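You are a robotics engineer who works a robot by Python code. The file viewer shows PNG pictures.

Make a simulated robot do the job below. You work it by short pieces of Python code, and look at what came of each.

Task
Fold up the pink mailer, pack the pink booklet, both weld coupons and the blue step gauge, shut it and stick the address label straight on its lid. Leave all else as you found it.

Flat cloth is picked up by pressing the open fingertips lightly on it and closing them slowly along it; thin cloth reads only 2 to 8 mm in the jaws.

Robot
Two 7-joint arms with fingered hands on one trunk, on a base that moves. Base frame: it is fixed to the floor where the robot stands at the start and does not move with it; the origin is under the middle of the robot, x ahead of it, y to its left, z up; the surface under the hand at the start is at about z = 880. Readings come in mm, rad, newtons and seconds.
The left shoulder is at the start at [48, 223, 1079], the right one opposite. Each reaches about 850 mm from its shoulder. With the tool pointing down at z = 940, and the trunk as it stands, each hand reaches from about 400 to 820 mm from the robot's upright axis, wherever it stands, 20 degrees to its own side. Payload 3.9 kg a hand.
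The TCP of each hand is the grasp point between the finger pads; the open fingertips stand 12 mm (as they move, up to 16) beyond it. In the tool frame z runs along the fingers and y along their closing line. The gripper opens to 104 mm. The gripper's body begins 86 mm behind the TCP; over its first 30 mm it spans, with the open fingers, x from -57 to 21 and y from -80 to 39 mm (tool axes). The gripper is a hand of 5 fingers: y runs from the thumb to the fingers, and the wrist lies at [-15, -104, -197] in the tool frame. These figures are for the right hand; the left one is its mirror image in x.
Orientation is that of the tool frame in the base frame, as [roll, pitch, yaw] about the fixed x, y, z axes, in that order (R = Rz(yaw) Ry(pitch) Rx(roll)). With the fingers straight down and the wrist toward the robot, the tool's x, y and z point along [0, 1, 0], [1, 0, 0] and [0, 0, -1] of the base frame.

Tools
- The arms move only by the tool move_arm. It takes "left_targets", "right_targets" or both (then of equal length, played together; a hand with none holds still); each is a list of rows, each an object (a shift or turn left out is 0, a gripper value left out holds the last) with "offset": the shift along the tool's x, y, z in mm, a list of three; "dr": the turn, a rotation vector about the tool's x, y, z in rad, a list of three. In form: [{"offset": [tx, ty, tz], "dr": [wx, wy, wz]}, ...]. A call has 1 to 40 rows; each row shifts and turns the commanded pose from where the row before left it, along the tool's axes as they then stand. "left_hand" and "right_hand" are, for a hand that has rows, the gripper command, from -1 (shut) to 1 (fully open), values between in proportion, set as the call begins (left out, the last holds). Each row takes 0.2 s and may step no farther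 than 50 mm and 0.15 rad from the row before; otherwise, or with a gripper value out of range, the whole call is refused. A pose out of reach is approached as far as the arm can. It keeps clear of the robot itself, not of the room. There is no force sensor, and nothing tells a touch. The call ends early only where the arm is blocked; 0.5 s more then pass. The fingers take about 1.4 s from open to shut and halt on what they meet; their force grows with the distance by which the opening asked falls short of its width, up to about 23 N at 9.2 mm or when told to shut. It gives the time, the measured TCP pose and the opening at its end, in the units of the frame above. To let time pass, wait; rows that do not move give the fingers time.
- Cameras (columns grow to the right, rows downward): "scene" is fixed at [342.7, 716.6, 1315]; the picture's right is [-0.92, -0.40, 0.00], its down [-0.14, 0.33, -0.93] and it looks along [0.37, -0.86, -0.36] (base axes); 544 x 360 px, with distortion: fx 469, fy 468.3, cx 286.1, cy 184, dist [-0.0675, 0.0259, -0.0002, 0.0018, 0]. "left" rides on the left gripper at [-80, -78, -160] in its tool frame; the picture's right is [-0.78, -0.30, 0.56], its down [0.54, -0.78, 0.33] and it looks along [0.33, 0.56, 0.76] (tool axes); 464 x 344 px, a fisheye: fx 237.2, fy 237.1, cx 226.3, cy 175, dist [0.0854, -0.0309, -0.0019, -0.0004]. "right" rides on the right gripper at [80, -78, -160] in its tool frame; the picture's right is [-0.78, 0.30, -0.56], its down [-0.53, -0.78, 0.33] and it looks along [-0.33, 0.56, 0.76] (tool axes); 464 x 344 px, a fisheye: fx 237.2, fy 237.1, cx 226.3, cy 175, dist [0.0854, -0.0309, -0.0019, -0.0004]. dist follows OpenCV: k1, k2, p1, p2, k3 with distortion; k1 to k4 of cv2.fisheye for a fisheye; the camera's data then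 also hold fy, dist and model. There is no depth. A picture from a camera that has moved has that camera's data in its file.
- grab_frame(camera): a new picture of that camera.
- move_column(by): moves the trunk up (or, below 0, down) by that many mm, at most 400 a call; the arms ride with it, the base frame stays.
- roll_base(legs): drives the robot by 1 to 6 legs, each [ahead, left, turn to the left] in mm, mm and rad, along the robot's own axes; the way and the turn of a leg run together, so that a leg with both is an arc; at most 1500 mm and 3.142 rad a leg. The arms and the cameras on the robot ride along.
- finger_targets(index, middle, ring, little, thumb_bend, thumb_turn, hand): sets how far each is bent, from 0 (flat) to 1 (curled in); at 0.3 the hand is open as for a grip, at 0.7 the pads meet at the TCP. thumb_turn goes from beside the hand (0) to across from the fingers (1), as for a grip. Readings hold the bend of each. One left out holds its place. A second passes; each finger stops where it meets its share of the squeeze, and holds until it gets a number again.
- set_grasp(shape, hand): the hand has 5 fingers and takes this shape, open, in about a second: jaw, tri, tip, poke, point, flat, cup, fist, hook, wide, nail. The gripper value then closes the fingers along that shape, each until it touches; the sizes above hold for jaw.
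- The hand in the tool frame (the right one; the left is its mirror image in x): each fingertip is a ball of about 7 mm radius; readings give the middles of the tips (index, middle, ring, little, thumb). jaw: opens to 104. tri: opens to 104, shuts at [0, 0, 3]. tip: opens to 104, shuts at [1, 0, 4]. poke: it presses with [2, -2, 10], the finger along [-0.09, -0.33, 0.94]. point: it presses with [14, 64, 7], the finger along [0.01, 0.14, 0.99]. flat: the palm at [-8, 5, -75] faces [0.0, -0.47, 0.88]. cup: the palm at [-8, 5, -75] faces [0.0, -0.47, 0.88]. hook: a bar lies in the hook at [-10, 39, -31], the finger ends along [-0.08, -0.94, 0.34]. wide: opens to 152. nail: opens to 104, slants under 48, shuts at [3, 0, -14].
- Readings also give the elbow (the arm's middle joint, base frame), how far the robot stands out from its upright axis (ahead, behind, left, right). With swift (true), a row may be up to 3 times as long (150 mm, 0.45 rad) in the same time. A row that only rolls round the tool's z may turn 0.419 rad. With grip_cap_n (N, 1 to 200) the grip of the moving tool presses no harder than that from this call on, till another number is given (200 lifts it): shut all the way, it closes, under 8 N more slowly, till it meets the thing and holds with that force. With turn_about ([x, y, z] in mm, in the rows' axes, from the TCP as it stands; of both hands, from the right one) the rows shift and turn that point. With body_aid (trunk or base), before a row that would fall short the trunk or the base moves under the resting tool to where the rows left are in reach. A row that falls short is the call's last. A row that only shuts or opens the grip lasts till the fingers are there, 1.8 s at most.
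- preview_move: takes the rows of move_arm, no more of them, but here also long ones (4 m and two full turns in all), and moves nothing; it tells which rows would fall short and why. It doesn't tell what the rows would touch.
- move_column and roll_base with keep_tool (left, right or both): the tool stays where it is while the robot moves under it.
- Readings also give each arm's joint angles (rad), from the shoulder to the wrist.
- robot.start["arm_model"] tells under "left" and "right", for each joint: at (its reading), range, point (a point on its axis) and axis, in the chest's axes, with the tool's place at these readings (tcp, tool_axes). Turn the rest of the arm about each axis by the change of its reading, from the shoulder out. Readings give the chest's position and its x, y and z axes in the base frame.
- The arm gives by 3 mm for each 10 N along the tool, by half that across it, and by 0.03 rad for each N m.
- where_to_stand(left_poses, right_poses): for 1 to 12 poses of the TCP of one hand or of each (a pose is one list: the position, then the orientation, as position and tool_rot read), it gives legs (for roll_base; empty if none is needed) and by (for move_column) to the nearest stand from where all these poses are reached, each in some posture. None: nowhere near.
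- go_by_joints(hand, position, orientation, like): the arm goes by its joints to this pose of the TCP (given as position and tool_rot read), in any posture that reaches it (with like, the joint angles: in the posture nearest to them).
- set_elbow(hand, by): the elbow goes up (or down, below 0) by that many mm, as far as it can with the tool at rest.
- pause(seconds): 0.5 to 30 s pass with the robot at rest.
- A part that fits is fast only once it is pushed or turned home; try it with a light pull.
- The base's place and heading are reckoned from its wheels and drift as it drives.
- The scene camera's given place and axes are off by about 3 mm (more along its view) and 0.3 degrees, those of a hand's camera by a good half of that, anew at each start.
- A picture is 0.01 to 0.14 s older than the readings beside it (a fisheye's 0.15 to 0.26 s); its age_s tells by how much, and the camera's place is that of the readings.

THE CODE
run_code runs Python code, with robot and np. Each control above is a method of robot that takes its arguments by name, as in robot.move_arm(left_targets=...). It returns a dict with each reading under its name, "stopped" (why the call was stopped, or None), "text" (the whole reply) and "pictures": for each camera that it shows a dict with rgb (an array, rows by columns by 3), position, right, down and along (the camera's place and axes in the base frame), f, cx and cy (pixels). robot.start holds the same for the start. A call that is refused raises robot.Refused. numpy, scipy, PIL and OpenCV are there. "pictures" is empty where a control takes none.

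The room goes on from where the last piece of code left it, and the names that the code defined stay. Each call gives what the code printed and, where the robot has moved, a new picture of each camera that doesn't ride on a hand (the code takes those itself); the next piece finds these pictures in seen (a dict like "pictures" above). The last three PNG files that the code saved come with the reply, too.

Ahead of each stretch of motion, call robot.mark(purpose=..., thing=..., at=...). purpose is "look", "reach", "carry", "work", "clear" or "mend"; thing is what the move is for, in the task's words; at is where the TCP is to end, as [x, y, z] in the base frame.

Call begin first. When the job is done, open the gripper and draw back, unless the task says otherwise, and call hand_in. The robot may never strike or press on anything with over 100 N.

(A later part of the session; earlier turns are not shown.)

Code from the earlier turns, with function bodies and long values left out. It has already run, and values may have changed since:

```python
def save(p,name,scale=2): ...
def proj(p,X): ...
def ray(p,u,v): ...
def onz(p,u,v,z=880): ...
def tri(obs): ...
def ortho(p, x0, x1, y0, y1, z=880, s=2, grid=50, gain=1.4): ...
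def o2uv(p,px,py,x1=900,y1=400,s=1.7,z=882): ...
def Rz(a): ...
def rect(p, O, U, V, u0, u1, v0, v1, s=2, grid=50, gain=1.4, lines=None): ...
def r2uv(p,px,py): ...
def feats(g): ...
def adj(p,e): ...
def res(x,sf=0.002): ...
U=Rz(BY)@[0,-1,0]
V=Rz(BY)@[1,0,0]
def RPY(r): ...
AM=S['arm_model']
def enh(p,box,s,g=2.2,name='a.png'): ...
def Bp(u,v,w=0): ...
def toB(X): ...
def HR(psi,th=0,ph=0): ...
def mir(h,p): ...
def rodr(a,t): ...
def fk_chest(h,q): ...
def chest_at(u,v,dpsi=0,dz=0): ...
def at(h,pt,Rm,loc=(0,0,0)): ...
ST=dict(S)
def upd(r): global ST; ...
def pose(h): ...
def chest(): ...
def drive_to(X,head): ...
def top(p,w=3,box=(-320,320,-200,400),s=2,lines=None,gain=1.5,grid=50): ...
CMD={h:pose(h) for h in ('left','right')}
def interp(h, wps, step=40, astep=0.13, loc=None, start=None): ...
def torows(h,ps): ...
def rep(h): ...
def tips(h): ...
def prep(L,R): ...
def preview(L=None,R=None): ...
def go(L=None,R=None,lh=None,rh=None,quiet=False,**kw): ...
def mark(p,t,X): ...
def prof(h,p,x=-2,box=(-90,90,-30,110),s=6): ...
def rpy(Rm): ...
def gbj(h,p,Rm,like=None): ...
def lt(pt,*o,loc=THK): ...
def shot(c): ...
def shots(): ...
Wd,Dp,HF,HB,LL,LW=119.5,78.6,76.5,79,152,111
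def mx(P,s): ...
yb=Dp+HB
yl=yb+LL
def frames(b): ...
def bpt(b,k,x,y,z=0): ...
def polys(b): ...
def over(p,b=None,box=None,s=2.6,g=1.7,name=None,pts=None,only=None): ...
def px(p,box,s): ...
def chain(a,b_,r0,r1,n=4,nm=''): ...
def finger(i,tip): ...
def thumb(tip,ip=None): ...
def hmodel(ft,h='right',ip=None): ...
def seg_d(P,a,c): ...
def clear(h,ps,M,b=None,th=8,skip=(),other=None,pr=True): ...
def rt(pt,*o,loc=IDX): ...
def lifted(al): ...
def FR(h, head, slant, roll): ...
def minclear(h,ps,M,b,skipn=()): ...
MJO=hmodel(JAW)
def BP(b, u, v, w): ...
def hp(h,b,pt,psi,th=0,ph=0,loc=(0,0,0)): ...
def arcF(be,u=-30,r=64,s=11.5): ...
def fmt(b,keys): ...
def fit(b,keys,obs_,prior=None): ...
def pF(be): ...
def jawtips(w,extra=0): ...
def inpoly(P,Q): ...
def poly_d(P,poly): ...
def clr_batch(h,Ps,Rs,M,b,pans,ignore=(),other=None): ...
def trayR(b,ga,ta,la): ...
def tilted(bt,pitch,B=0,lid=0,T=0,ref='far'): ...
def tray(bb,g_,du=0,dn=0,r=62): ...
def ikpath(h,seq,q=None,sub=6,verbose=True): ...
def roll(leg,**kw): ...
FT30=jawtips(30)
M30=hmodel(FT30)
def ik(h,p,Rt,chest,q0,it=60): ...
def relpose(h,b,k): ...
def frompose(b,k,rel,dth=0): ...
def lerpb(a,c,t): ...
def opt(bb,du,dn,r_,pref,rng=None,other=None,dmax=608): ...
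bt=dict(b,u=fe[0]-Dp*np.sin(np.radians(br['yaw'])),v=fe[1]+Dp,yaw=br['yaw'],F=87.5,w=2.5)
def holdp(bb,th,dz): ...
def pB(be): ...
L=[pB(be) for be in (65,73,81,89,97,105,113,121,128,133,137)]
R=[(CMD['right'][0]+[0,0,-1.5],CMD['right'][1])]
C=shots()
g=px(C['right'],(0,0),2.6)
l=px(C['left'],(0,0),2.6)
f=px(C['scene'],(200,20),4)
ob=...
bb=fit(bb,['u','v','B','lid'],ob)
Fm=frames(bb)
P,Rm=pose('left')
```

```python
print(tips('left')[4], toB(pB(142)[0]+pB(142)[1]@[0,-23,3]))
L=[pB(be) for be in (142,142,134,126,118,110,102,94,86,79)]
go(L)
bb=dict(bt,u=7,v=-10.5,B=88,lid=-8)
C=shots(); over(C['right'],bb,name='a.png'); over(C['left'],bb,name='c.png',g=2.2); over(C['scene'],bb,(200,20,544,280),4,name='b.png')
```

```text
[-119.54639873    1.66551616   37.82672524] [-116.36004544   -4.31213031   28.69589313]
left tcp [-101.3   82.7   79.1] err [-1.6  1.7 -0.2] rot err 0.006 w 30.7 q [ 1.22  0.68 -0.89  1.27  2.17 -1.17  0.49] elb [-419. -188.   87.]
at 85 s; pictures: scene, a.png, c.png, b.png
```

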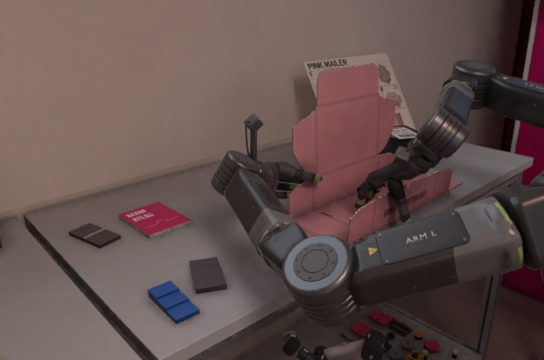

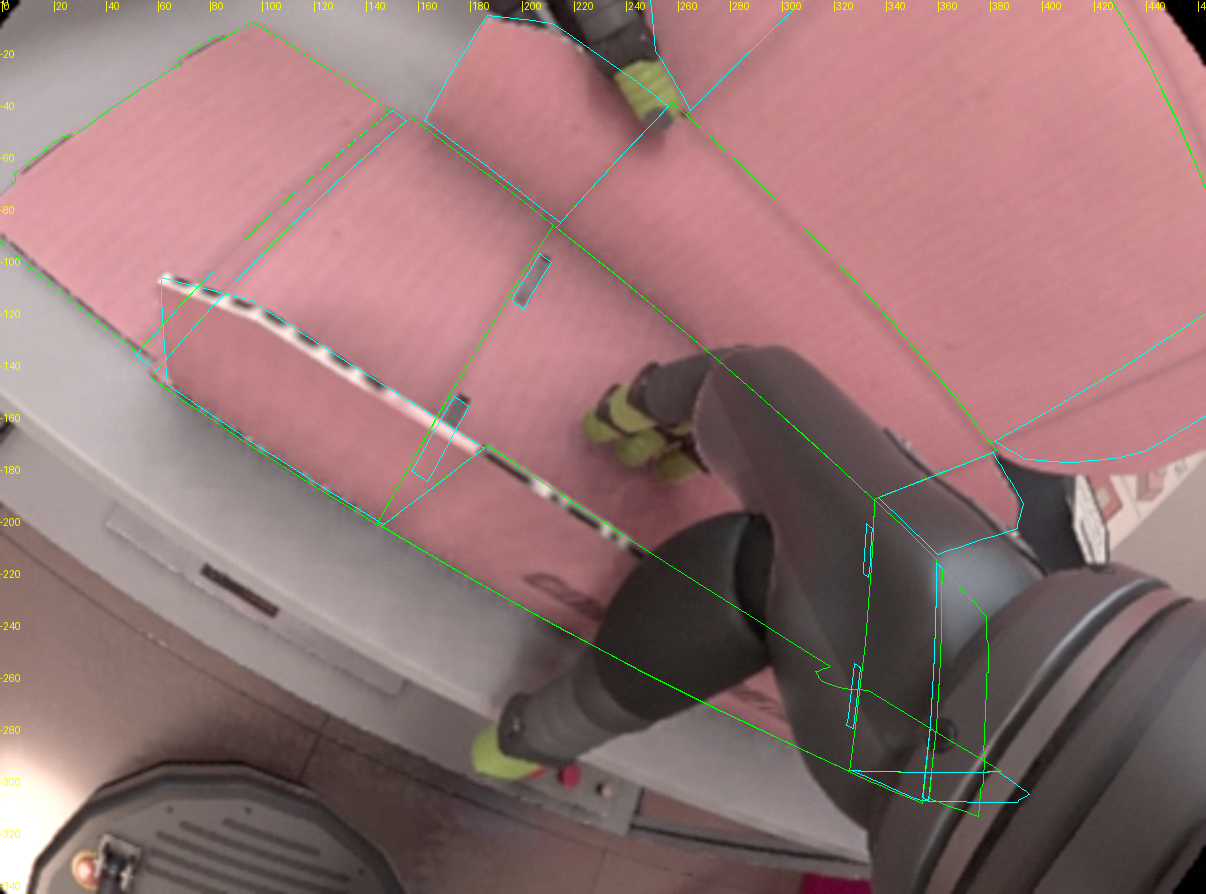

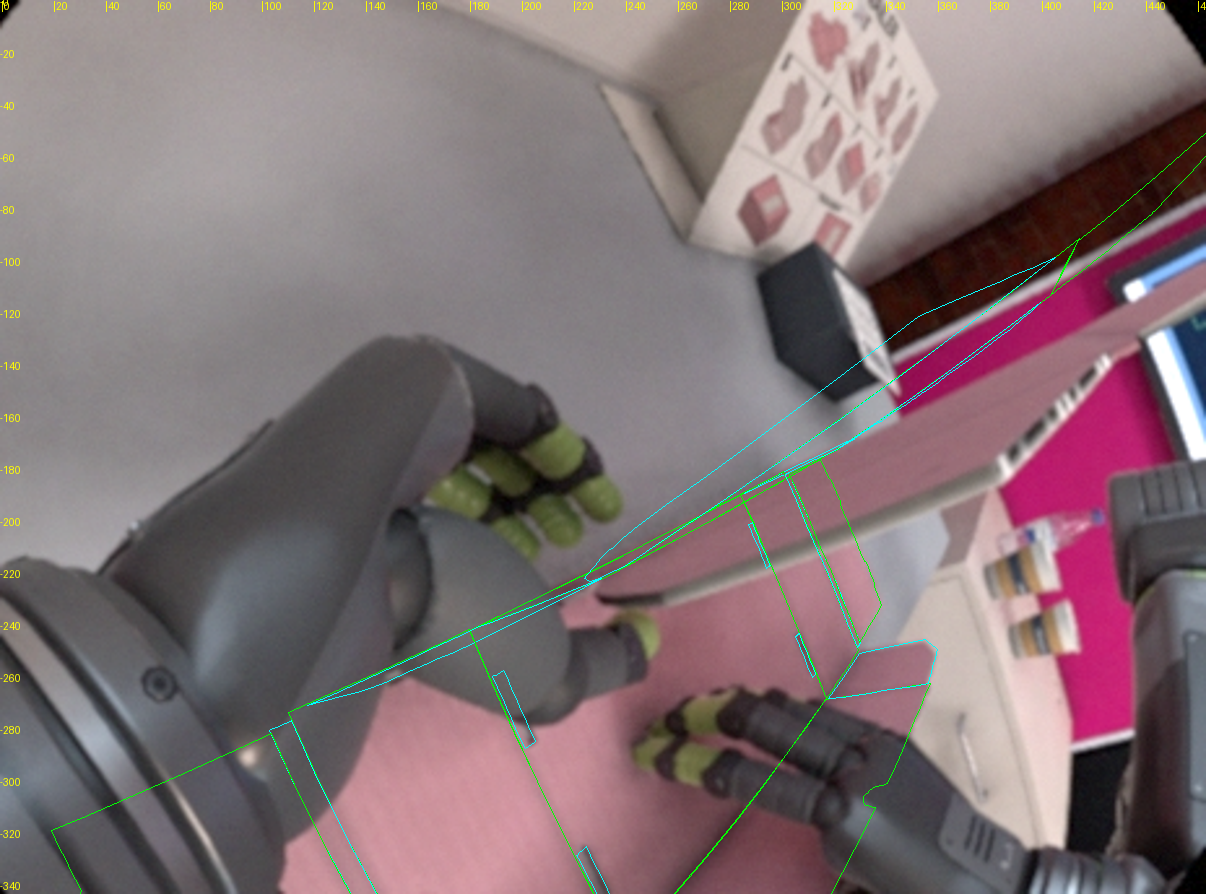

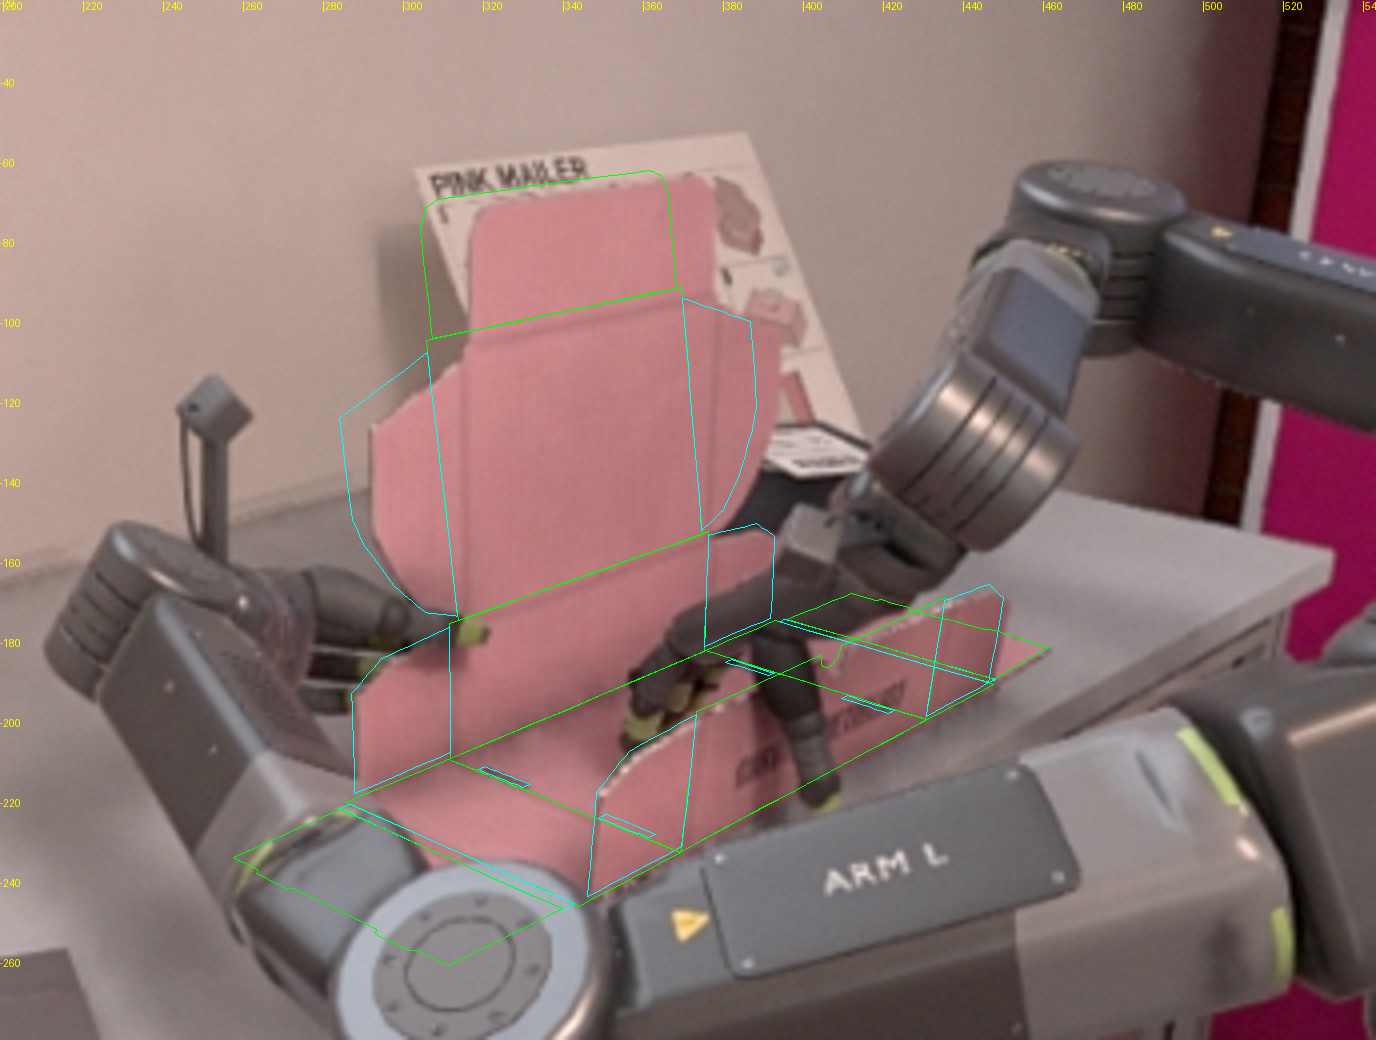

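```python
g=px(C['right'],(0,0),2.6); l=px(C['left'],(0,0),2.6); f=px(C['scene'],(200,20),4)
ob=[g('base',-115,-26,464,399),g('base',-115,42,532,280),g('B',-111,yb,683,116),g('iL',-282,73,252,24),g('eBL',-192,Dp+60,487,22),l('dL',-179,280,1003,464),l('eFR',192,-Dp-58,936,652),l('lid',-106,yl,1138,348),f('dL',-179,280,372,427),f('lid',-106,yl,468,343),f('dR',179,280,779,325),f('iR',282,-73,1047,648),f('eFL',-192,-Dp-58,601,793)]
b=fit(bb,['u','v','yaw','B','lid','F'],ob)
```

```text
{'u': 6.8, 'v': -11.1, 'yaw': -5.1, 'B': 89.5, 'lid': -0.8, 'F': 81.5} res [[-1.3, 0.7], [0.1, 0.1], [1.3, 0.6], [1.6, -0.9], [-0.0, -2.2], [0.8, 0.6], [-3.1, -0.9], [0.2, -1.4], [-1.1, -1.3], [0.0, -0.4], [0.5, -0.4], [1.3, 0.1], [1.0, 1.1]]
at 85 s; pictures: none, as the robot has not moved
```

```python
b.update(F=87.5,lid=0,oL=0,sL=0)
def sideR(h,b,ga,ta,la=0):
    # handshake attitude: tool z across the box, index side up; ga pitch down, ta: z toward the robot, la: roll
    Rm=trayR(dict(b,B=90,pitch=0,roll=0),ga,ta,la)
    if h=='right':
        Ub=frames(dict(b,pitch=0,roll=0))['base'][0][:,0]; Mi=np.eye(3)-2*np.outer(Ub,Ub); Rm=Mi@Rm@np.diag([-1,1,1])
    return Rm
def earp(h,b,which,al,g_,FT,r=50,w=50,gap=0):
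    s=-1 if h=='left' else 1; k='e'+which+('L' if s<0 else 'R'); bb=dict(b,**{k:al})
    i=0 if which=='B' else 4
    c=bpt(bb,k,s*(118+r),(Dp+w-2.5)*(1 if which=='B' else -1),-2.6-(7.2 if i==0 else 8.3)-gap)
    Rm=sideR(h,b,*g_); return c-Rm@mir(h,FT[i]),Rm
rp=pose('right')
def opte(h,b,which,al,pref,other,FT=FT30,M=M30,**kw):
    S_='L' if h=='left' else 'R'; k='e'+which+S_; bb=dict(b,**{k:al})
    G=np.array([(ga,ta,la) for ga in range(20,61,10) for ta in range(-60,41,10) for la in (-20,0,20)])
    PP=[earp(h,b,which,al,g_,FT,**kw) for g_ in G]; Ps=np.array([p[0] for p in PP]); Rs=np.array([p[1] for p in PP])
    ig=[(k,t) for t in (('t0','f0') if which=='B' else ('tt',))]
    m,why=clr_batch(h,Ps,Rs,M,bb,['eB'+S_,'eF'+S_,'d'+S_,'lid','B','F','o'+S_,'i'+S_,'base'],ig,other)
    sh=chest()[0]+chest()[1]@np.array(AM[h]['point'][1])
    d=np.linalg.norm(Ps+Rs@mir(h,[-15,-104,-197])-sh,axis=1); sc=np.minimum(m,6)-np.maximum(0,d-605)-np.maximum(0,275-d)-0.05*np.abs(G-pref).sum(1)
    print(k,al,[(tuple(int(t) for t in G[i]),round(m[i]),why[i],round(d[i])) for i in np.argsort(-sc)[:3]])
for al in (0,30,60,90,110,132): opte('left',b,'B',al,[35,15,0],(rp,MJO))
for al in (0,30,60,90,110,132): opte('left',dict(b,eBL=88),'F',al,[35,-20,0],(rp,MJO))
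```

```text
eBL 0 [((30, 10, -20), 6, 'eBL/t1', 502), ((40, 10, -20), 6, 'eBL/t1', 492), ((30, 20, -20), 6, 'eBL/t1', 540)]
eBL 30 [((50, 10, 0), 6, 'eBL/t1', 433), ((50, 20, 0), 6, 'eBL/t1', 473), ((40, 10, 0), 5, 'eBL/t1', 441)]
eBL 60 [((30, 10, 0), 7, 'eBL/t1', 426), ((30, 20, 0), 7, 'oL/t3', 466), ((40, 20, 0), 9, 'eBL/t1', 456)]
eBL 90 [((30, 10, 0), 8, 'oL/t3', 406), ((30, 20, 0), 7, 'oL/t3', 447), ((40, 20, 0), 11, 'eBL/t1', 438)]
eBL 110 [((30, 10, 0), 8, 'oL/t3', 401), ((30, 20, 0), 7, 'oL/t3', 441), ((40, 20, 0), 10, 'eBL/t1', 433)]
eBL 132 [((30, 10, 0), 6, 'eBL/t1', 402), ((40, 10, 0), 8, 'eBL/t1', 394), ((30, 20, 0), 6, 'B/f0', 442)]
eFL 0 [((20, -20, -20), 4, 'eFL/th', 287), ((30, -10, 0), 2, 'eFL/th', 281), ((20, -10, 0), 2, 'eFL/th', 295)]
eFL 30 [((20, -20, 0), 7, 'eFL/th', 283), ((30, -10, 0), 6, 'eFL/th', 302), ((30, -20, -20), 7, 'eFL/th', 292)]
eFL 60 [((30, -20, 0), 8, 'eFL/th', 283), ((20, -20, 0), 9, 'eFL/th', 295), ((30, -10, 0), 8, 'eFL/th', 315)]
eFL 90 [((30, -20, 0), 7, 'eFL/th', 286), ((20, -20, 0), 8, 'eFL/th', 298), ((30, -20, 20), 7, 'oL/t3', 277)]
eFL 110 [((20, -30, -20), 0, 'eBL/t1', 289), ((20, -40, -20), 3, 'eFL/th', 271), ((20, -20, 20), -2, 'eBL/t0', 282)]
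eFL 132 [((20, -10, -20), -5, 'eBL/f1', 333), ((20, -20, -20), -6, 'eBL/f2', 304), ((30, 0, 0), -6, 'eBL/f1', 337)]
at 85 s; pictures: none, as the robot has not moved
```

```python
GB=(35,15,-8); GF=(22,-20,-8)
L=interp('left',[earp('left',b,'B',0,GB,FT30,gap=5)],step=25)
L+=[earp('left',b,'B',al,GB,FT30) for al in (12,30,48,66,84,100,114,126,135,135)]
L+=[earp('left',b,'B',al,GB,FT30) for al in (116,95,72)]
for p_,al in zip(L,[0]*(len(L)-13)+[12,30,48,66,84,100,114,126,132,132,116,95,88]): print(al,clear('left',p_,M30,dict(b,eBL=al),th=3,other=(rp,MJO)))
preview(L)
mark('work','pink mailer back left ear',L[-4][0])
go(L)
bb=dict(b,eBL=88)
C=shots(); over(C['right'],bb,name='a.png'); over(C['left'],bb,name='c.png',g=2.2)
```

```text
0 []
0 []
0 []
0 []
12 ['eBL/t0 0']
30 ['eBL/t0 0']
48 ['eBL/t0 -0']
66 ['eBL/t0 0']
84 ['eBL/t0 0']
100 ['eBL/t0 0']
114 ['eBL/t0 -0']
126 ['eBL/t0 -0', 'eBL/f0 1']
132 ['eBL/t0 -3', 'eBL/f0 -2']
132 ['eBL/t0 -3', 'eBL/f0 -2']
116 ['eBL/t0 -0', 'eBL/f0 3']
95 ['eBL/t0 0']
88 []
17 rows: every row is in reach
left fingertips at the last pose, as now bent (base frame): [[650.0, -136.0, 931.0], [656.0, -129.0, 917.0], [664.0, -120.0, 906.0], [678.0, -106.0, 899.0], [618.0, -104.0, 928.0]]
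left tcp [-150.4   19.4   50.2] err [-1.9  0.7  0.6] rot err 0.002 w 32.4 q [ 1.06  1.01 -0.85  1.73  2.   -0.93  0.38] elb [-489. -273.   98.]
at 89 s; pictures: scene, a.png, c.png
```

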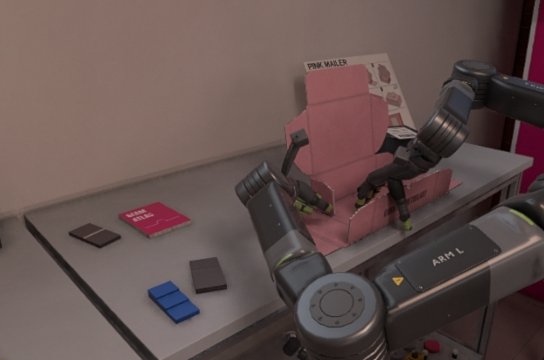

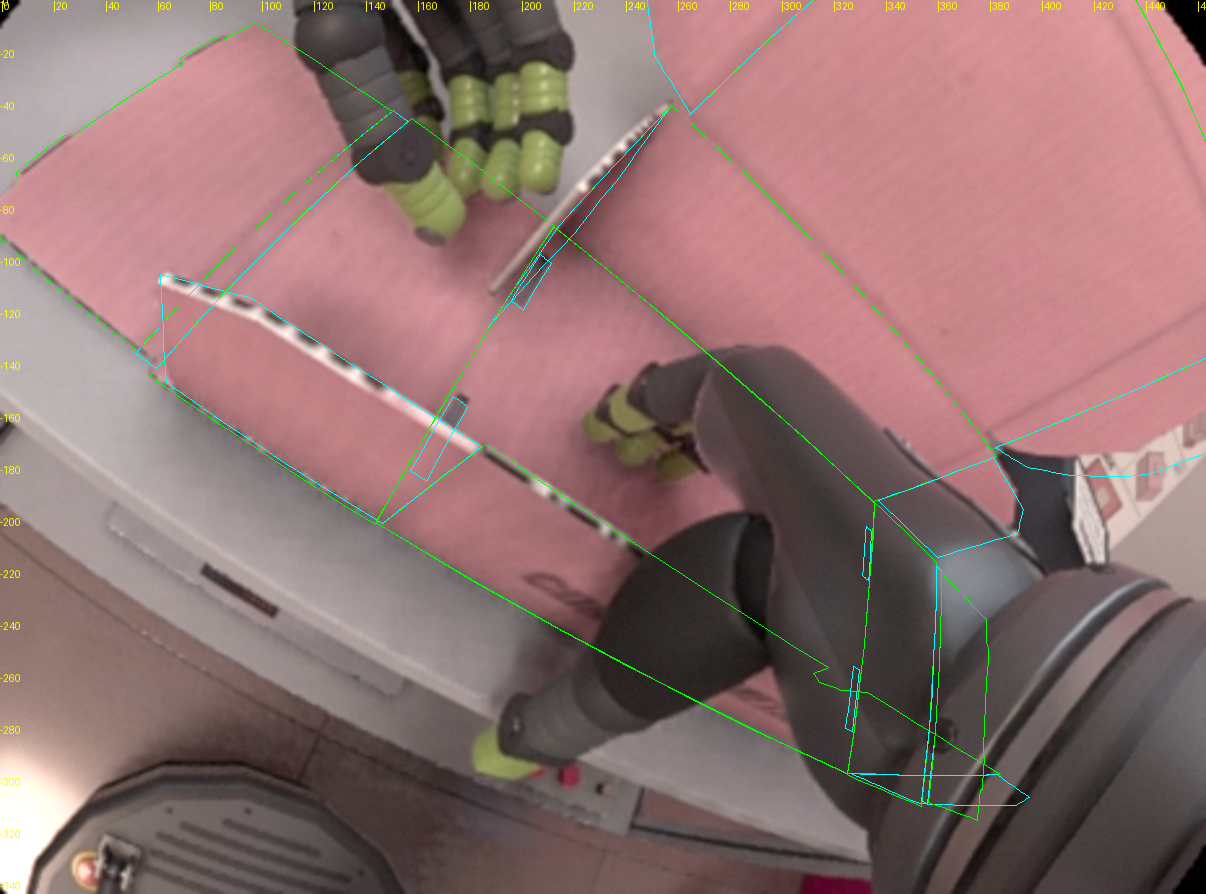

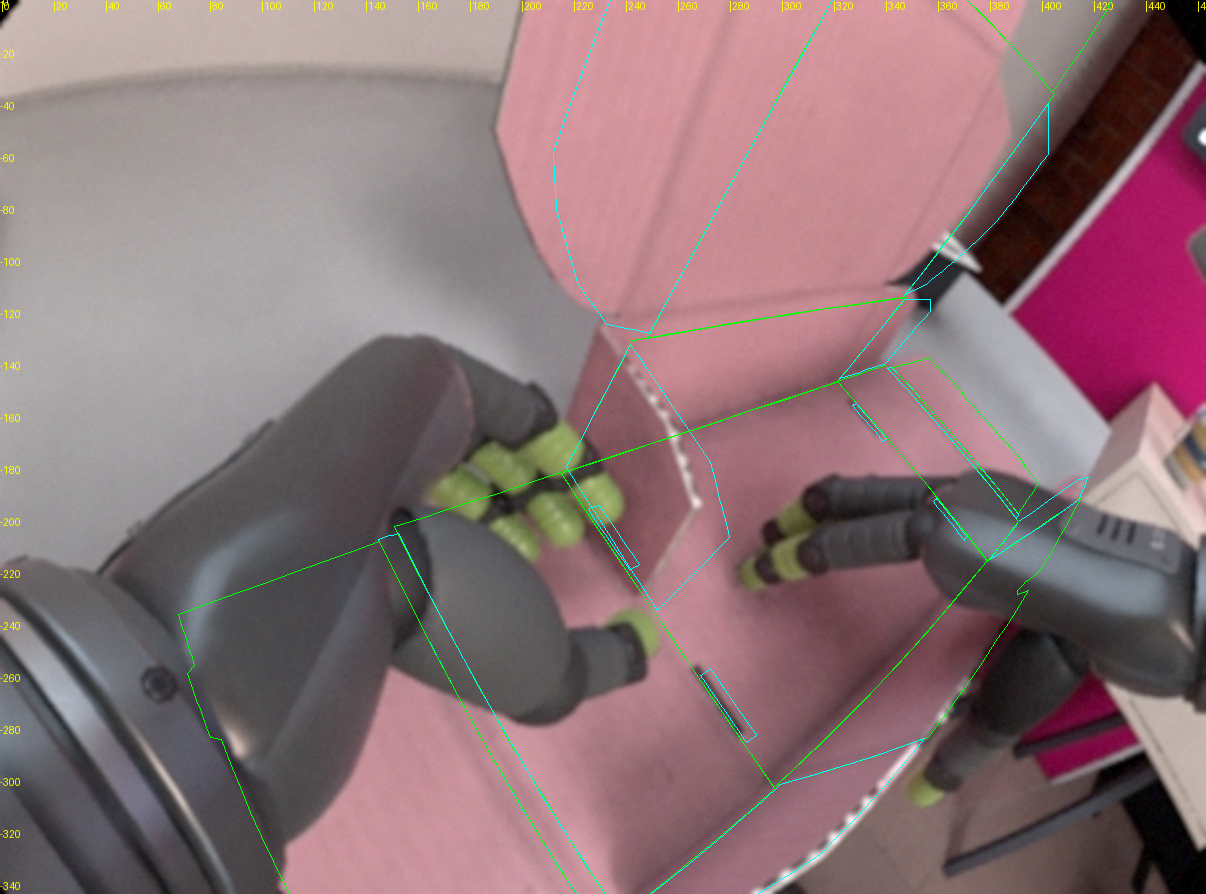

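```python
g=px(C['right'],(0,0),2.6); l=px(C['left'],(0,0),2.6); f=px(C['scene'],(200,20),4)
over(C['scene'],bb,(200,20,544,280),4,name='b.png')
ob=[g('base',-115,-26,464,399),g('iL',-282,73,252,24),g('eBL',-118,Dp+77,672,103),g('eBL',-192,Dp+3.5,494,291),l('eBL',-192,Dp+60,701,503),l('eBL',-118,Dp+77,603,324),l('dL',-179,228,496,130),l('B',118,yb,903,285),l('base',-115,-26,697,665)]
bb=fit(bb,['u','v','B','lid','eBL'],ob)
over(C['right'],bb,name='a.png'); over(C['left'],bb,name='c.png',g=2.2)
```

```text
{'u': 5.5, 'v': -9.0, 'B': 81.6, 'lid': 1.2, 'eBL': 82.8} res [[-1.7, -1.6], [1.7, -1.7], [-0.5, -2.4], [-2.8, 0.5], [2.1, -0.4], [1.8, -0.2], [3.4, -5.1], [-4.7, -0.1], [1.4, 1.8]]
at 89 s; pictures: b.png, a.png, c.png
```

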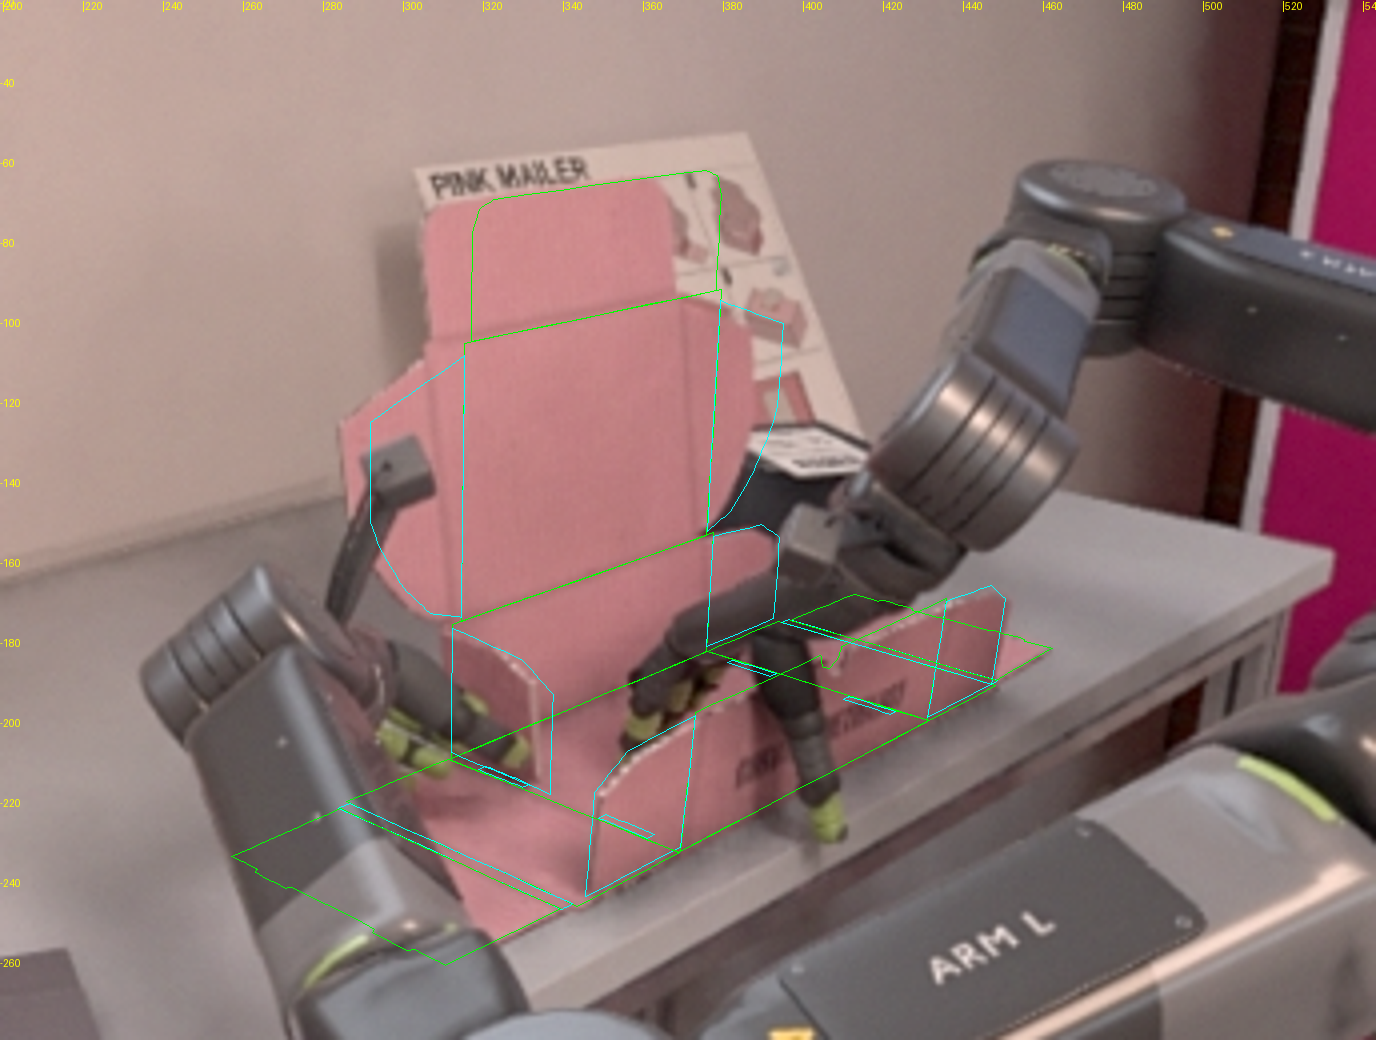

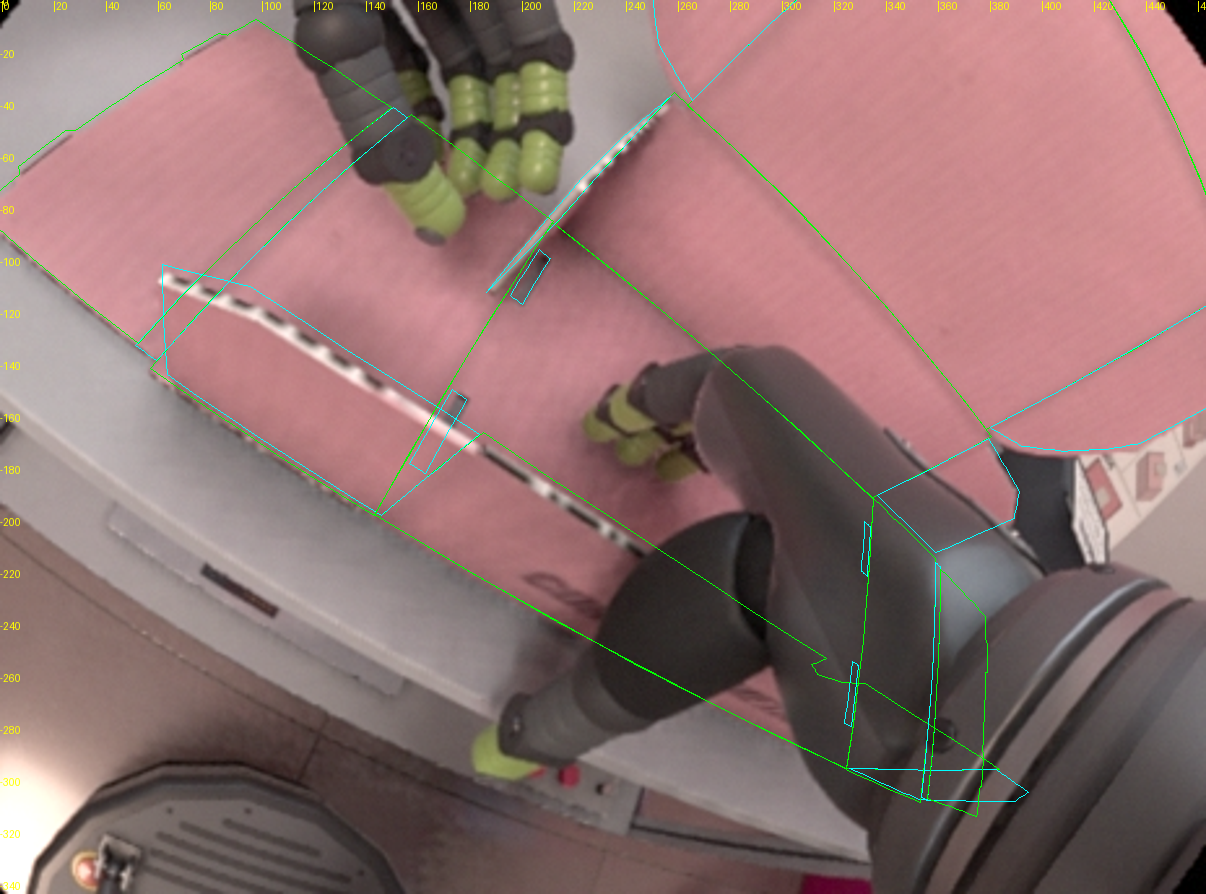

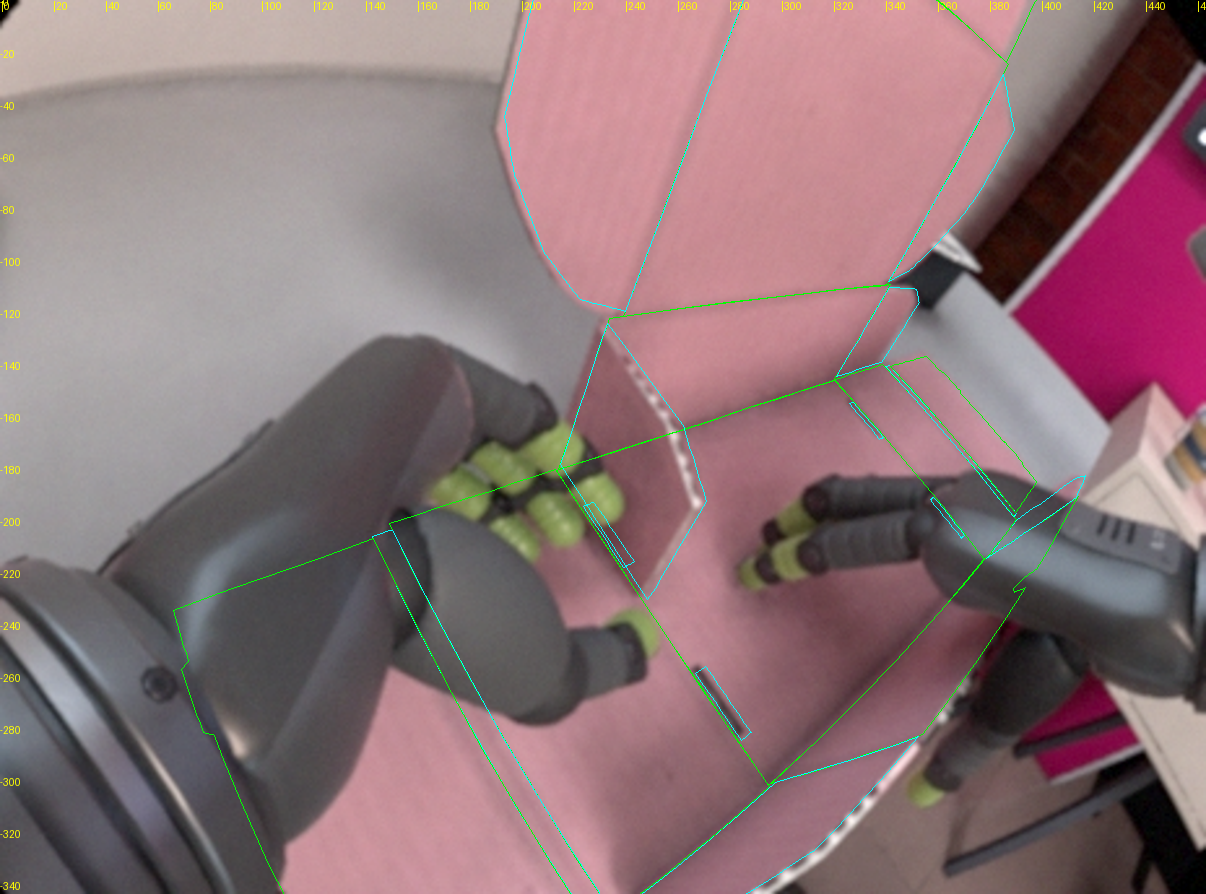

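```python
b.update(B=82,eBL=83,u=6.3,v=-10.5)
w1=earp('left',b,'F',0,GF,FT30,r=100,gap=35); p_,R_=CMD['left']
wa=(p_-45*U-15*V+[0,0,4],sideR('left',b,30,2,-8))
wb=earp('left',b,'F',0,GF,FT30,r=98,gap=6)
L=interp('left',[wa,wb,earp('left',b,'F',0,GF,FT30,r=54,gap=5)],step=35)
n0=len(L)
plan=[(12,53),(30,52),(48,52),(66,51),(84,51),(100,50),(114,50),(127,50),(138,50),(138,50),(120,56),(100,61),(76,62)]
L+=[earp('left',b,'F',al,GF,FT30,r=r_,w=46) for al,r_ in plan]
for p_,al in zip(L,[0]*n0+[min(130,max(a_,0 if i<9 else 86)) for i,(a_,r_) in enumerate(plan)]): print(al,clear('left',p_,M30,dict(b,eFL=al),th=3,other=(rp,MJO)))
preview(L)
```

```text
0 []
0 []
0 []
0 []
0 []
0 []
0 []
0 []
12 ['eFL/tt -0']
30 ['eFL/tt -0']
48 ['eFL/tt -0']
66 ['eFL/tt -0']
84 ['eFL/tt -0']
100 ['eFL/tt -0', 'eBL/t0 -7', 'eBL/t1 -1']
114 ['eFL/tt -0', 'eBL/f0 -6', 'eBL/f1 -4']
127 ['eFL/tt -0', 'eBL/f2 -5', 'eBL/f1 -4', 'hand/cam -2']
130 ['eFL/tt -7', 'eFL/th -4', 'eBL/f2 -4', 'eBL/t3 -3', 'hand/cam -9']
130 ['eFL/tt -7', 'eFL/th -4', 'eBL/f2 -4', 'eBL/t3 -3', 'hand/cam -9']
120 ['eFL/tt -0', 'eBL/f0 -7', 'eBL/f1 -7', 'hand/cam 0']
100 ['eFL/tt -0', 'eBL/t0 -8', 'eBL/t1 -2']
86 []
21 rows: every row is in reach
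left fingertips at the last pose, as now bent (base frame): [[639.0, -121.0, 945.0], [644.0, -115.0, 930.0], [649.0, -106.0, 917.0], [655.0, -90.0, 907.0], [598.0, -113.0, 929.0]]
at 89 s; pictures: scene
```

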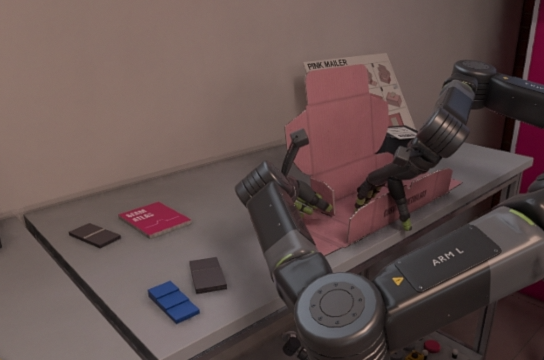

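```python
FT0=jawtips(0); M0=hmodel(FT0)
for al in (66,90,110,132): opte('left',b,'F',al,[25,-15,0],(rp,MJO),FT=FT0,M=M0,w=46)
```

```text
eFL 66 [((20, -20, 0), -3, 'eFL/t0', 286), ((20, -30, -20), -2, 'eFL/t0', 287), ((20, -10, 20), -4, 'eFL/t0', 304)]
eFL 90 [((20, -20, 0), 3, 'eFL/t0', 287), ((30, -20, 0), 2, 'eFL/t0', 276), ((30, -10, 20), 2, 'eFL/t0', 295)]
eFL 110 [((20, -10, 0), 5, 'oL/t3', 312), ((30, -10, 0), 5, 'eFL/t0', 301), ((20, -20, 0), 5, 'eFL/th', 283)]
eFL 132 [((20, -10, 0), 3, 'eFL/th', 302), ((30, -10, 20), 2, 'eFL/th', 282), ((20, -20, -20), 1, 'eFL/th', 298)]
at 89 s; pictures: none, as the robot has not moved
```

```python
L=interp('left',[wa,wb,earp('left',b,'F',0,GF,FT30,r=54,gap=5)],step=35)
L+=[earp('left',b,'F',al,GF,FT30,r=r_,w=46) for al,r_ in [(12,53),(30,52),(48,52),(64,51),(78,51)]]
mark('work','pink mailer front left ear',earp('left',b,'F',138,GF,FT0)[0])
go(L)
L=[earp('left',b,'F',79,GF,(FT30+FT0)/2,r=51,w=46),earp('left',b,'F',80,GF,FT0,r=51,w=46),earp('left',b,'F',83,GF,FT0,r=51,w=46)]
plan=[(98,50,-17),(113,50,-14),(127,50,-11),(138,50,-10),(138,50,-10),(120,56,-11),(100,61,-13),(74,62,-15)]
L+=[earp('left',b,'F',al,(21,ta,-3),FT0,r=r_,w=46) for al,r_,ta in plan]
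print([clear('left',p_,M0,None,th=3,other=(rp,MJO)) for p_ in L])
go(L,lh=-0.97)
bb=dict(b,eFL=87)
C=shots(); over(C['right'],bb,name='a.png'); over(C['left'],bb,name='c.png',g=2.2)
```

```text
left tcp [-143.7  -10.6   55.3] err [ 0.4 -0.2 -0.4] rot err 0.004 w 29.5 q [ 0.83  1.3  -1.05  2.25  2.83  0.25 -0.46] elb [-534. -355.  125.]
[[], [], [], [], [], [], ['hand/t0 -4', 'hand/cam 3'], ['hand/t0 -4', 'hand/cam 3'], [], [], []]
left tcp [-147.9  -12.6   48.2] err [-3.2  1.5 -2.4] rot err 0.003 w 0.0 q [ 1.44  1.35 -1.69  2.22  2.57  0.2   0.  ] elb [-537. -339.  172.]
at 95 s; pictures: scene, a.png, c.png
```

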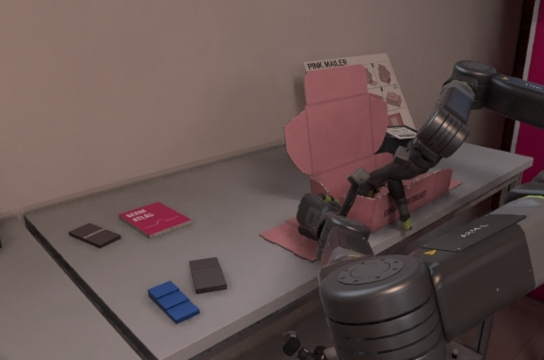

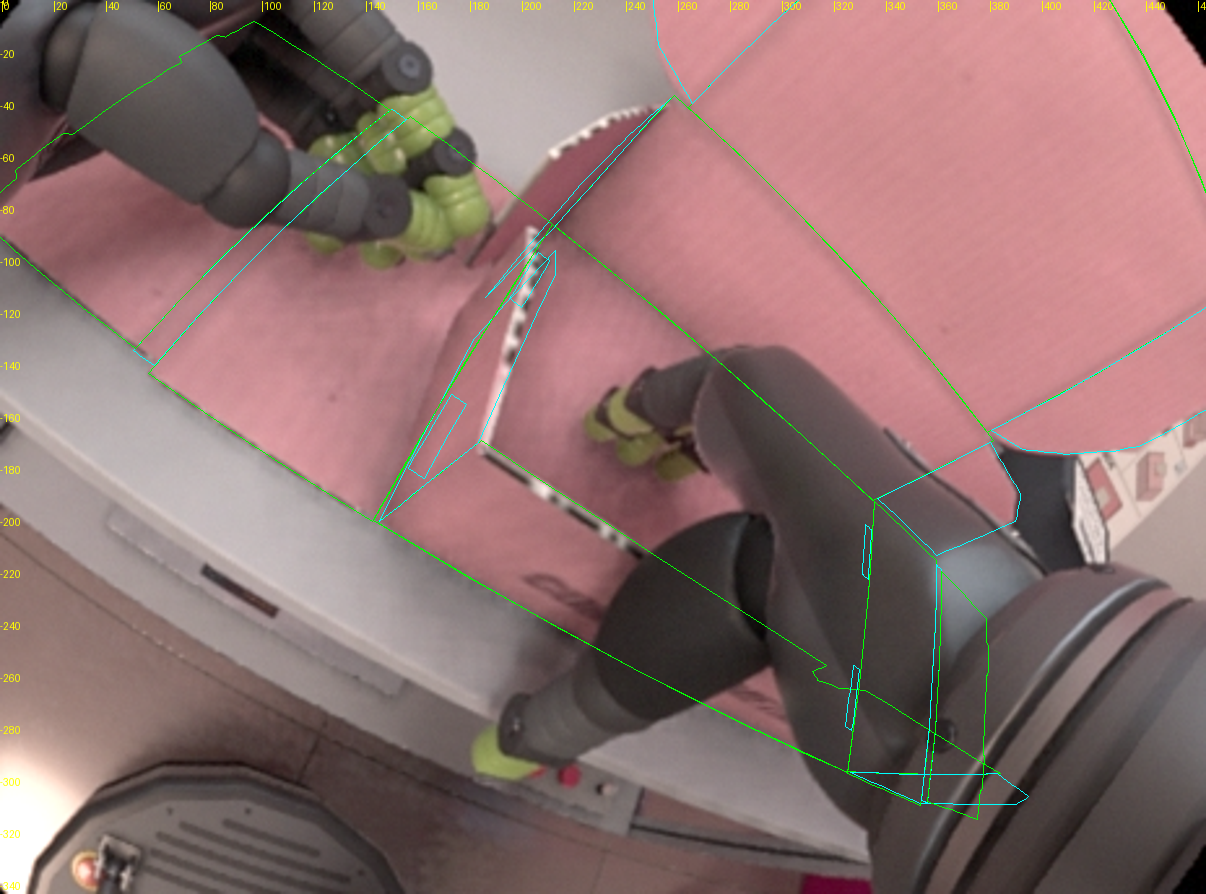

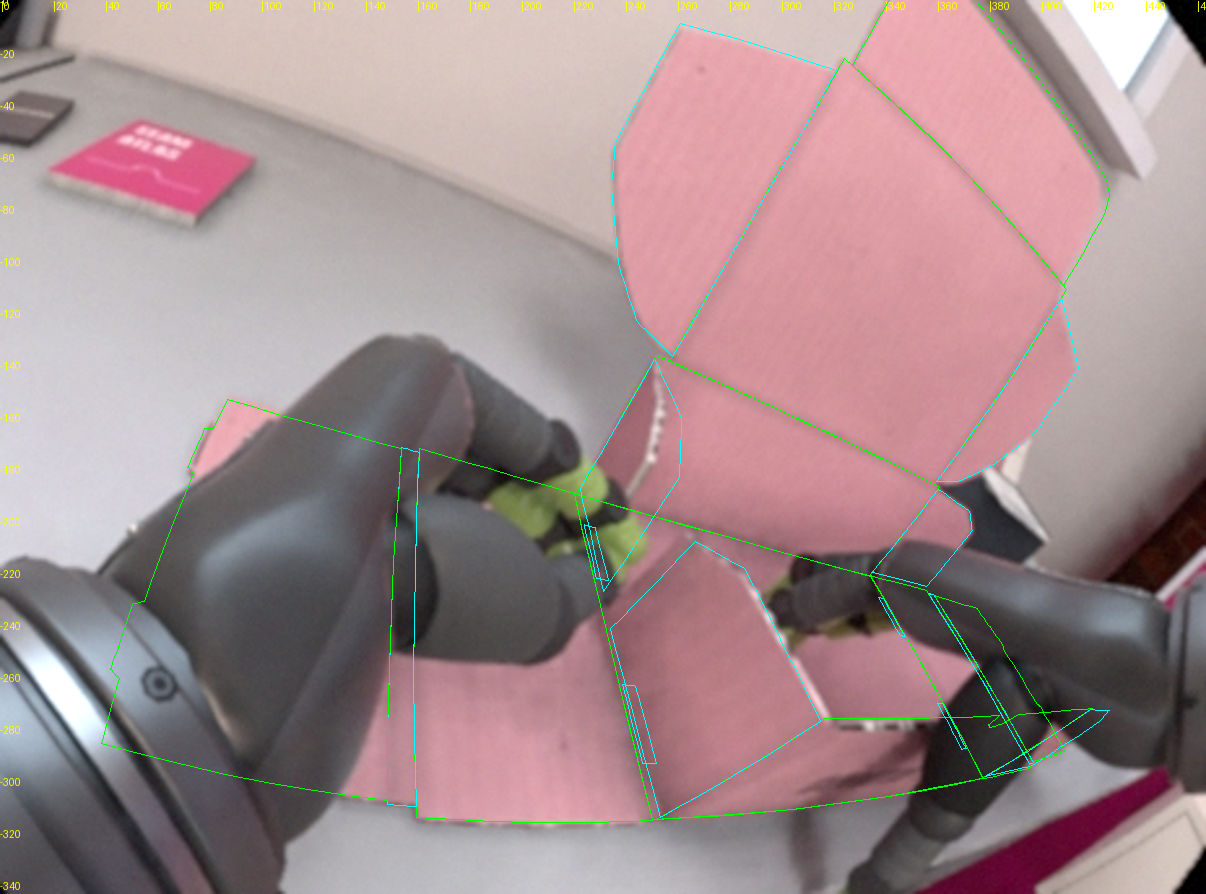

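```python
g=px(C['right'],(0,0),2.6); l=px(C['left'],(0,0),2.6)
ob=[g('eBL',-192,Dp+3.5,472,265),g('eBL',-192,Dp+60,553,155),l('eBL',-192,Dp+60,653,460),g('eFL',-192,-Dp-58,537,228),l('eFL',-192,-Dp-58,688,533),l('F',-118,-Dp-HF,828,718)]
b=fit(dict(b,eFL=86),['eBL','eFL','F'],ob)
def opte(h,b,which,al,pref,other,FT=FT30,M=M30,cap=8,**kw):
    S_='L' if h=='left' else 'R'; k='e'+which+S_; bb=dict(b,**{k:al})
    G=np.array([(ga,ta,la) for ga in range(20,81,10) for ta in range(-60,61,10) for la in (-40,-20,0,20,40)])
    PP=[earp(h,b,which,al,g_,FT,**kw) for g_ in G]; Ps=np.array([p[0] for p in PP]); Rs=np.array([p[1] for p in PP])
    ig=[(k,t) for t in ('t0','f0','tt','t1')]
    m,why=clr_batch(h,Ps,Rs,M,bb,['eB'+S_,'eF'+S_,'d'+S_,'lid','B','F','o'+S_,'i'+S_,'base'],ig,other)
    sh=chest()[0]+chest()[1]@np.array(AM[h]['point'][1])
    d=np.linalg.norm(Ps+Rs@mir(h,[-15,-104,-197])-sh,axis=1); sc=np.minimum(m,cap)-np.maximum(0,d-605)-np.maximum(0,275-d)-0.05*np.abs(G-pref).sum(1)
    print(k,al,[(tuple(int(t) for t in G[i]),round(m[i]),why[i],round(d[i])) for i in np.argsort(-sc)[:3]])
for al in (68,95,115,132): opte('left',b,'B',al,[45,10,0],(rp,MJO),FT=FT0,M=M0,w=54,r=48)
```

```text
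{'eBL': 73.9, 'eFL': 81.6, 'F': 86.5} res [[-4.1, 3.6], [-0.1, 0.5], [-1.0, 1.7], [-0.6, 3.2], [-2.1, 2.1], [-0.5, 1.9]]
eBL 68 [((40, 20, 0), 8, 'eBL/th', 471), ((30, 20, 0), 9, 'eBL/th', 479), ((40, 10, -20), 10, 'eBL/th', 454)]
eBL 95 [((40, 10, 0), 14, 'eBL/th', 418), ((50, 10, 0), 13, 'eBL/th', 413), ((30, 10, 0), 14, 'eBL/f1', 426)]
eBL 115 [((40, 10, 0), 12, 'eBL/f1', 415), ((50, 10, 0), 11, 'dL/knuck', 410), ((60, 10, 0), 11, 'dL/knuck', 408)]
eBL 132 [((40, 0, 0), 8, 'eBL/f1', 380), ((50, 0, 0), 9, 'eBL/f1', 376), ((60, 0, 0), 10, 'eBL/f1', 375)]
at 95 s; pictures: none, as the robot has not moved
```

```python
p_,R_=CMD['left']
st=earp('left',b,'B',70,(42,18,-5),FT0,r=48,w=54,gap=6)
L=interp('left',[(p_-26*U+6*V+[0,0,6],sideR('left',b,30,0,-3)),st],step=30)
plan=[(84,48,15),(100,48,11),(116,48,8),(131,48,3),(144,48,0),(144,48,0),(126,54,2),(104,59,6),(76,60,10)]
L+=[earp('left',b,'B',al,(45,ta,0),FT0,r=r_,w=54) for al,r_,ta in plan]
for p_,al in zip(L,[72]*(len(L)-9)+[84,100,116,126,133,133,126,104,88]): print(al,clear('left',p_,M0,dict(b,eBL=al),th=4,other=(rp,MJO)))
preview(L)
mark('mend','pink mailer back left ear',L[-4][0])
go(L)
bb=dict(b,eBL=87)
C=shots(); over(C['right'],bb,name='a.png'); over(C['left'],bb,name='c.png',g=2.2)
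```

```text
72 []
72 []
72 []
72 []
72 []
72 []
84 ['eBL/t0 0']
100 ['eBL/t0 -0', 'eBL/f0 4']
116 ['eBL/t0 0', 'eBL/f0 2']
126 ['eBL/t0 -4', 'eBL/f0 -3']
133 ['eBL/f0 -8', 'eBL/t0 -8']
133 ['eBL/f0 -8', 'eBL/t0 -8']
126 ['eBL/t0 -0', 'eBL/f0 1']
104 ['eBL/t0 -0', 'eBL/f0 4']
88 []
15 rows: every row is in reach
left fingertips at the last pose, as now bent (base frame): [[641.0, -136.0, 945.0], [647.0, -124.0, 930.0], [653.0, -111.0, 920.0], [664.0, -94.0, 917.0], [646.0, -128.0, 940.0]]
left tcp [-141.5   30.1   59.9] err [-0.6  3.1 -0.8] rot err 0.003 w 0.0 q [ 1.95  1.05 -1.89  1.83  2.05 -0.61  0.64] elb [-498. -255.  240.]
at 99 s; pictures: scene, a.png, c.png
```

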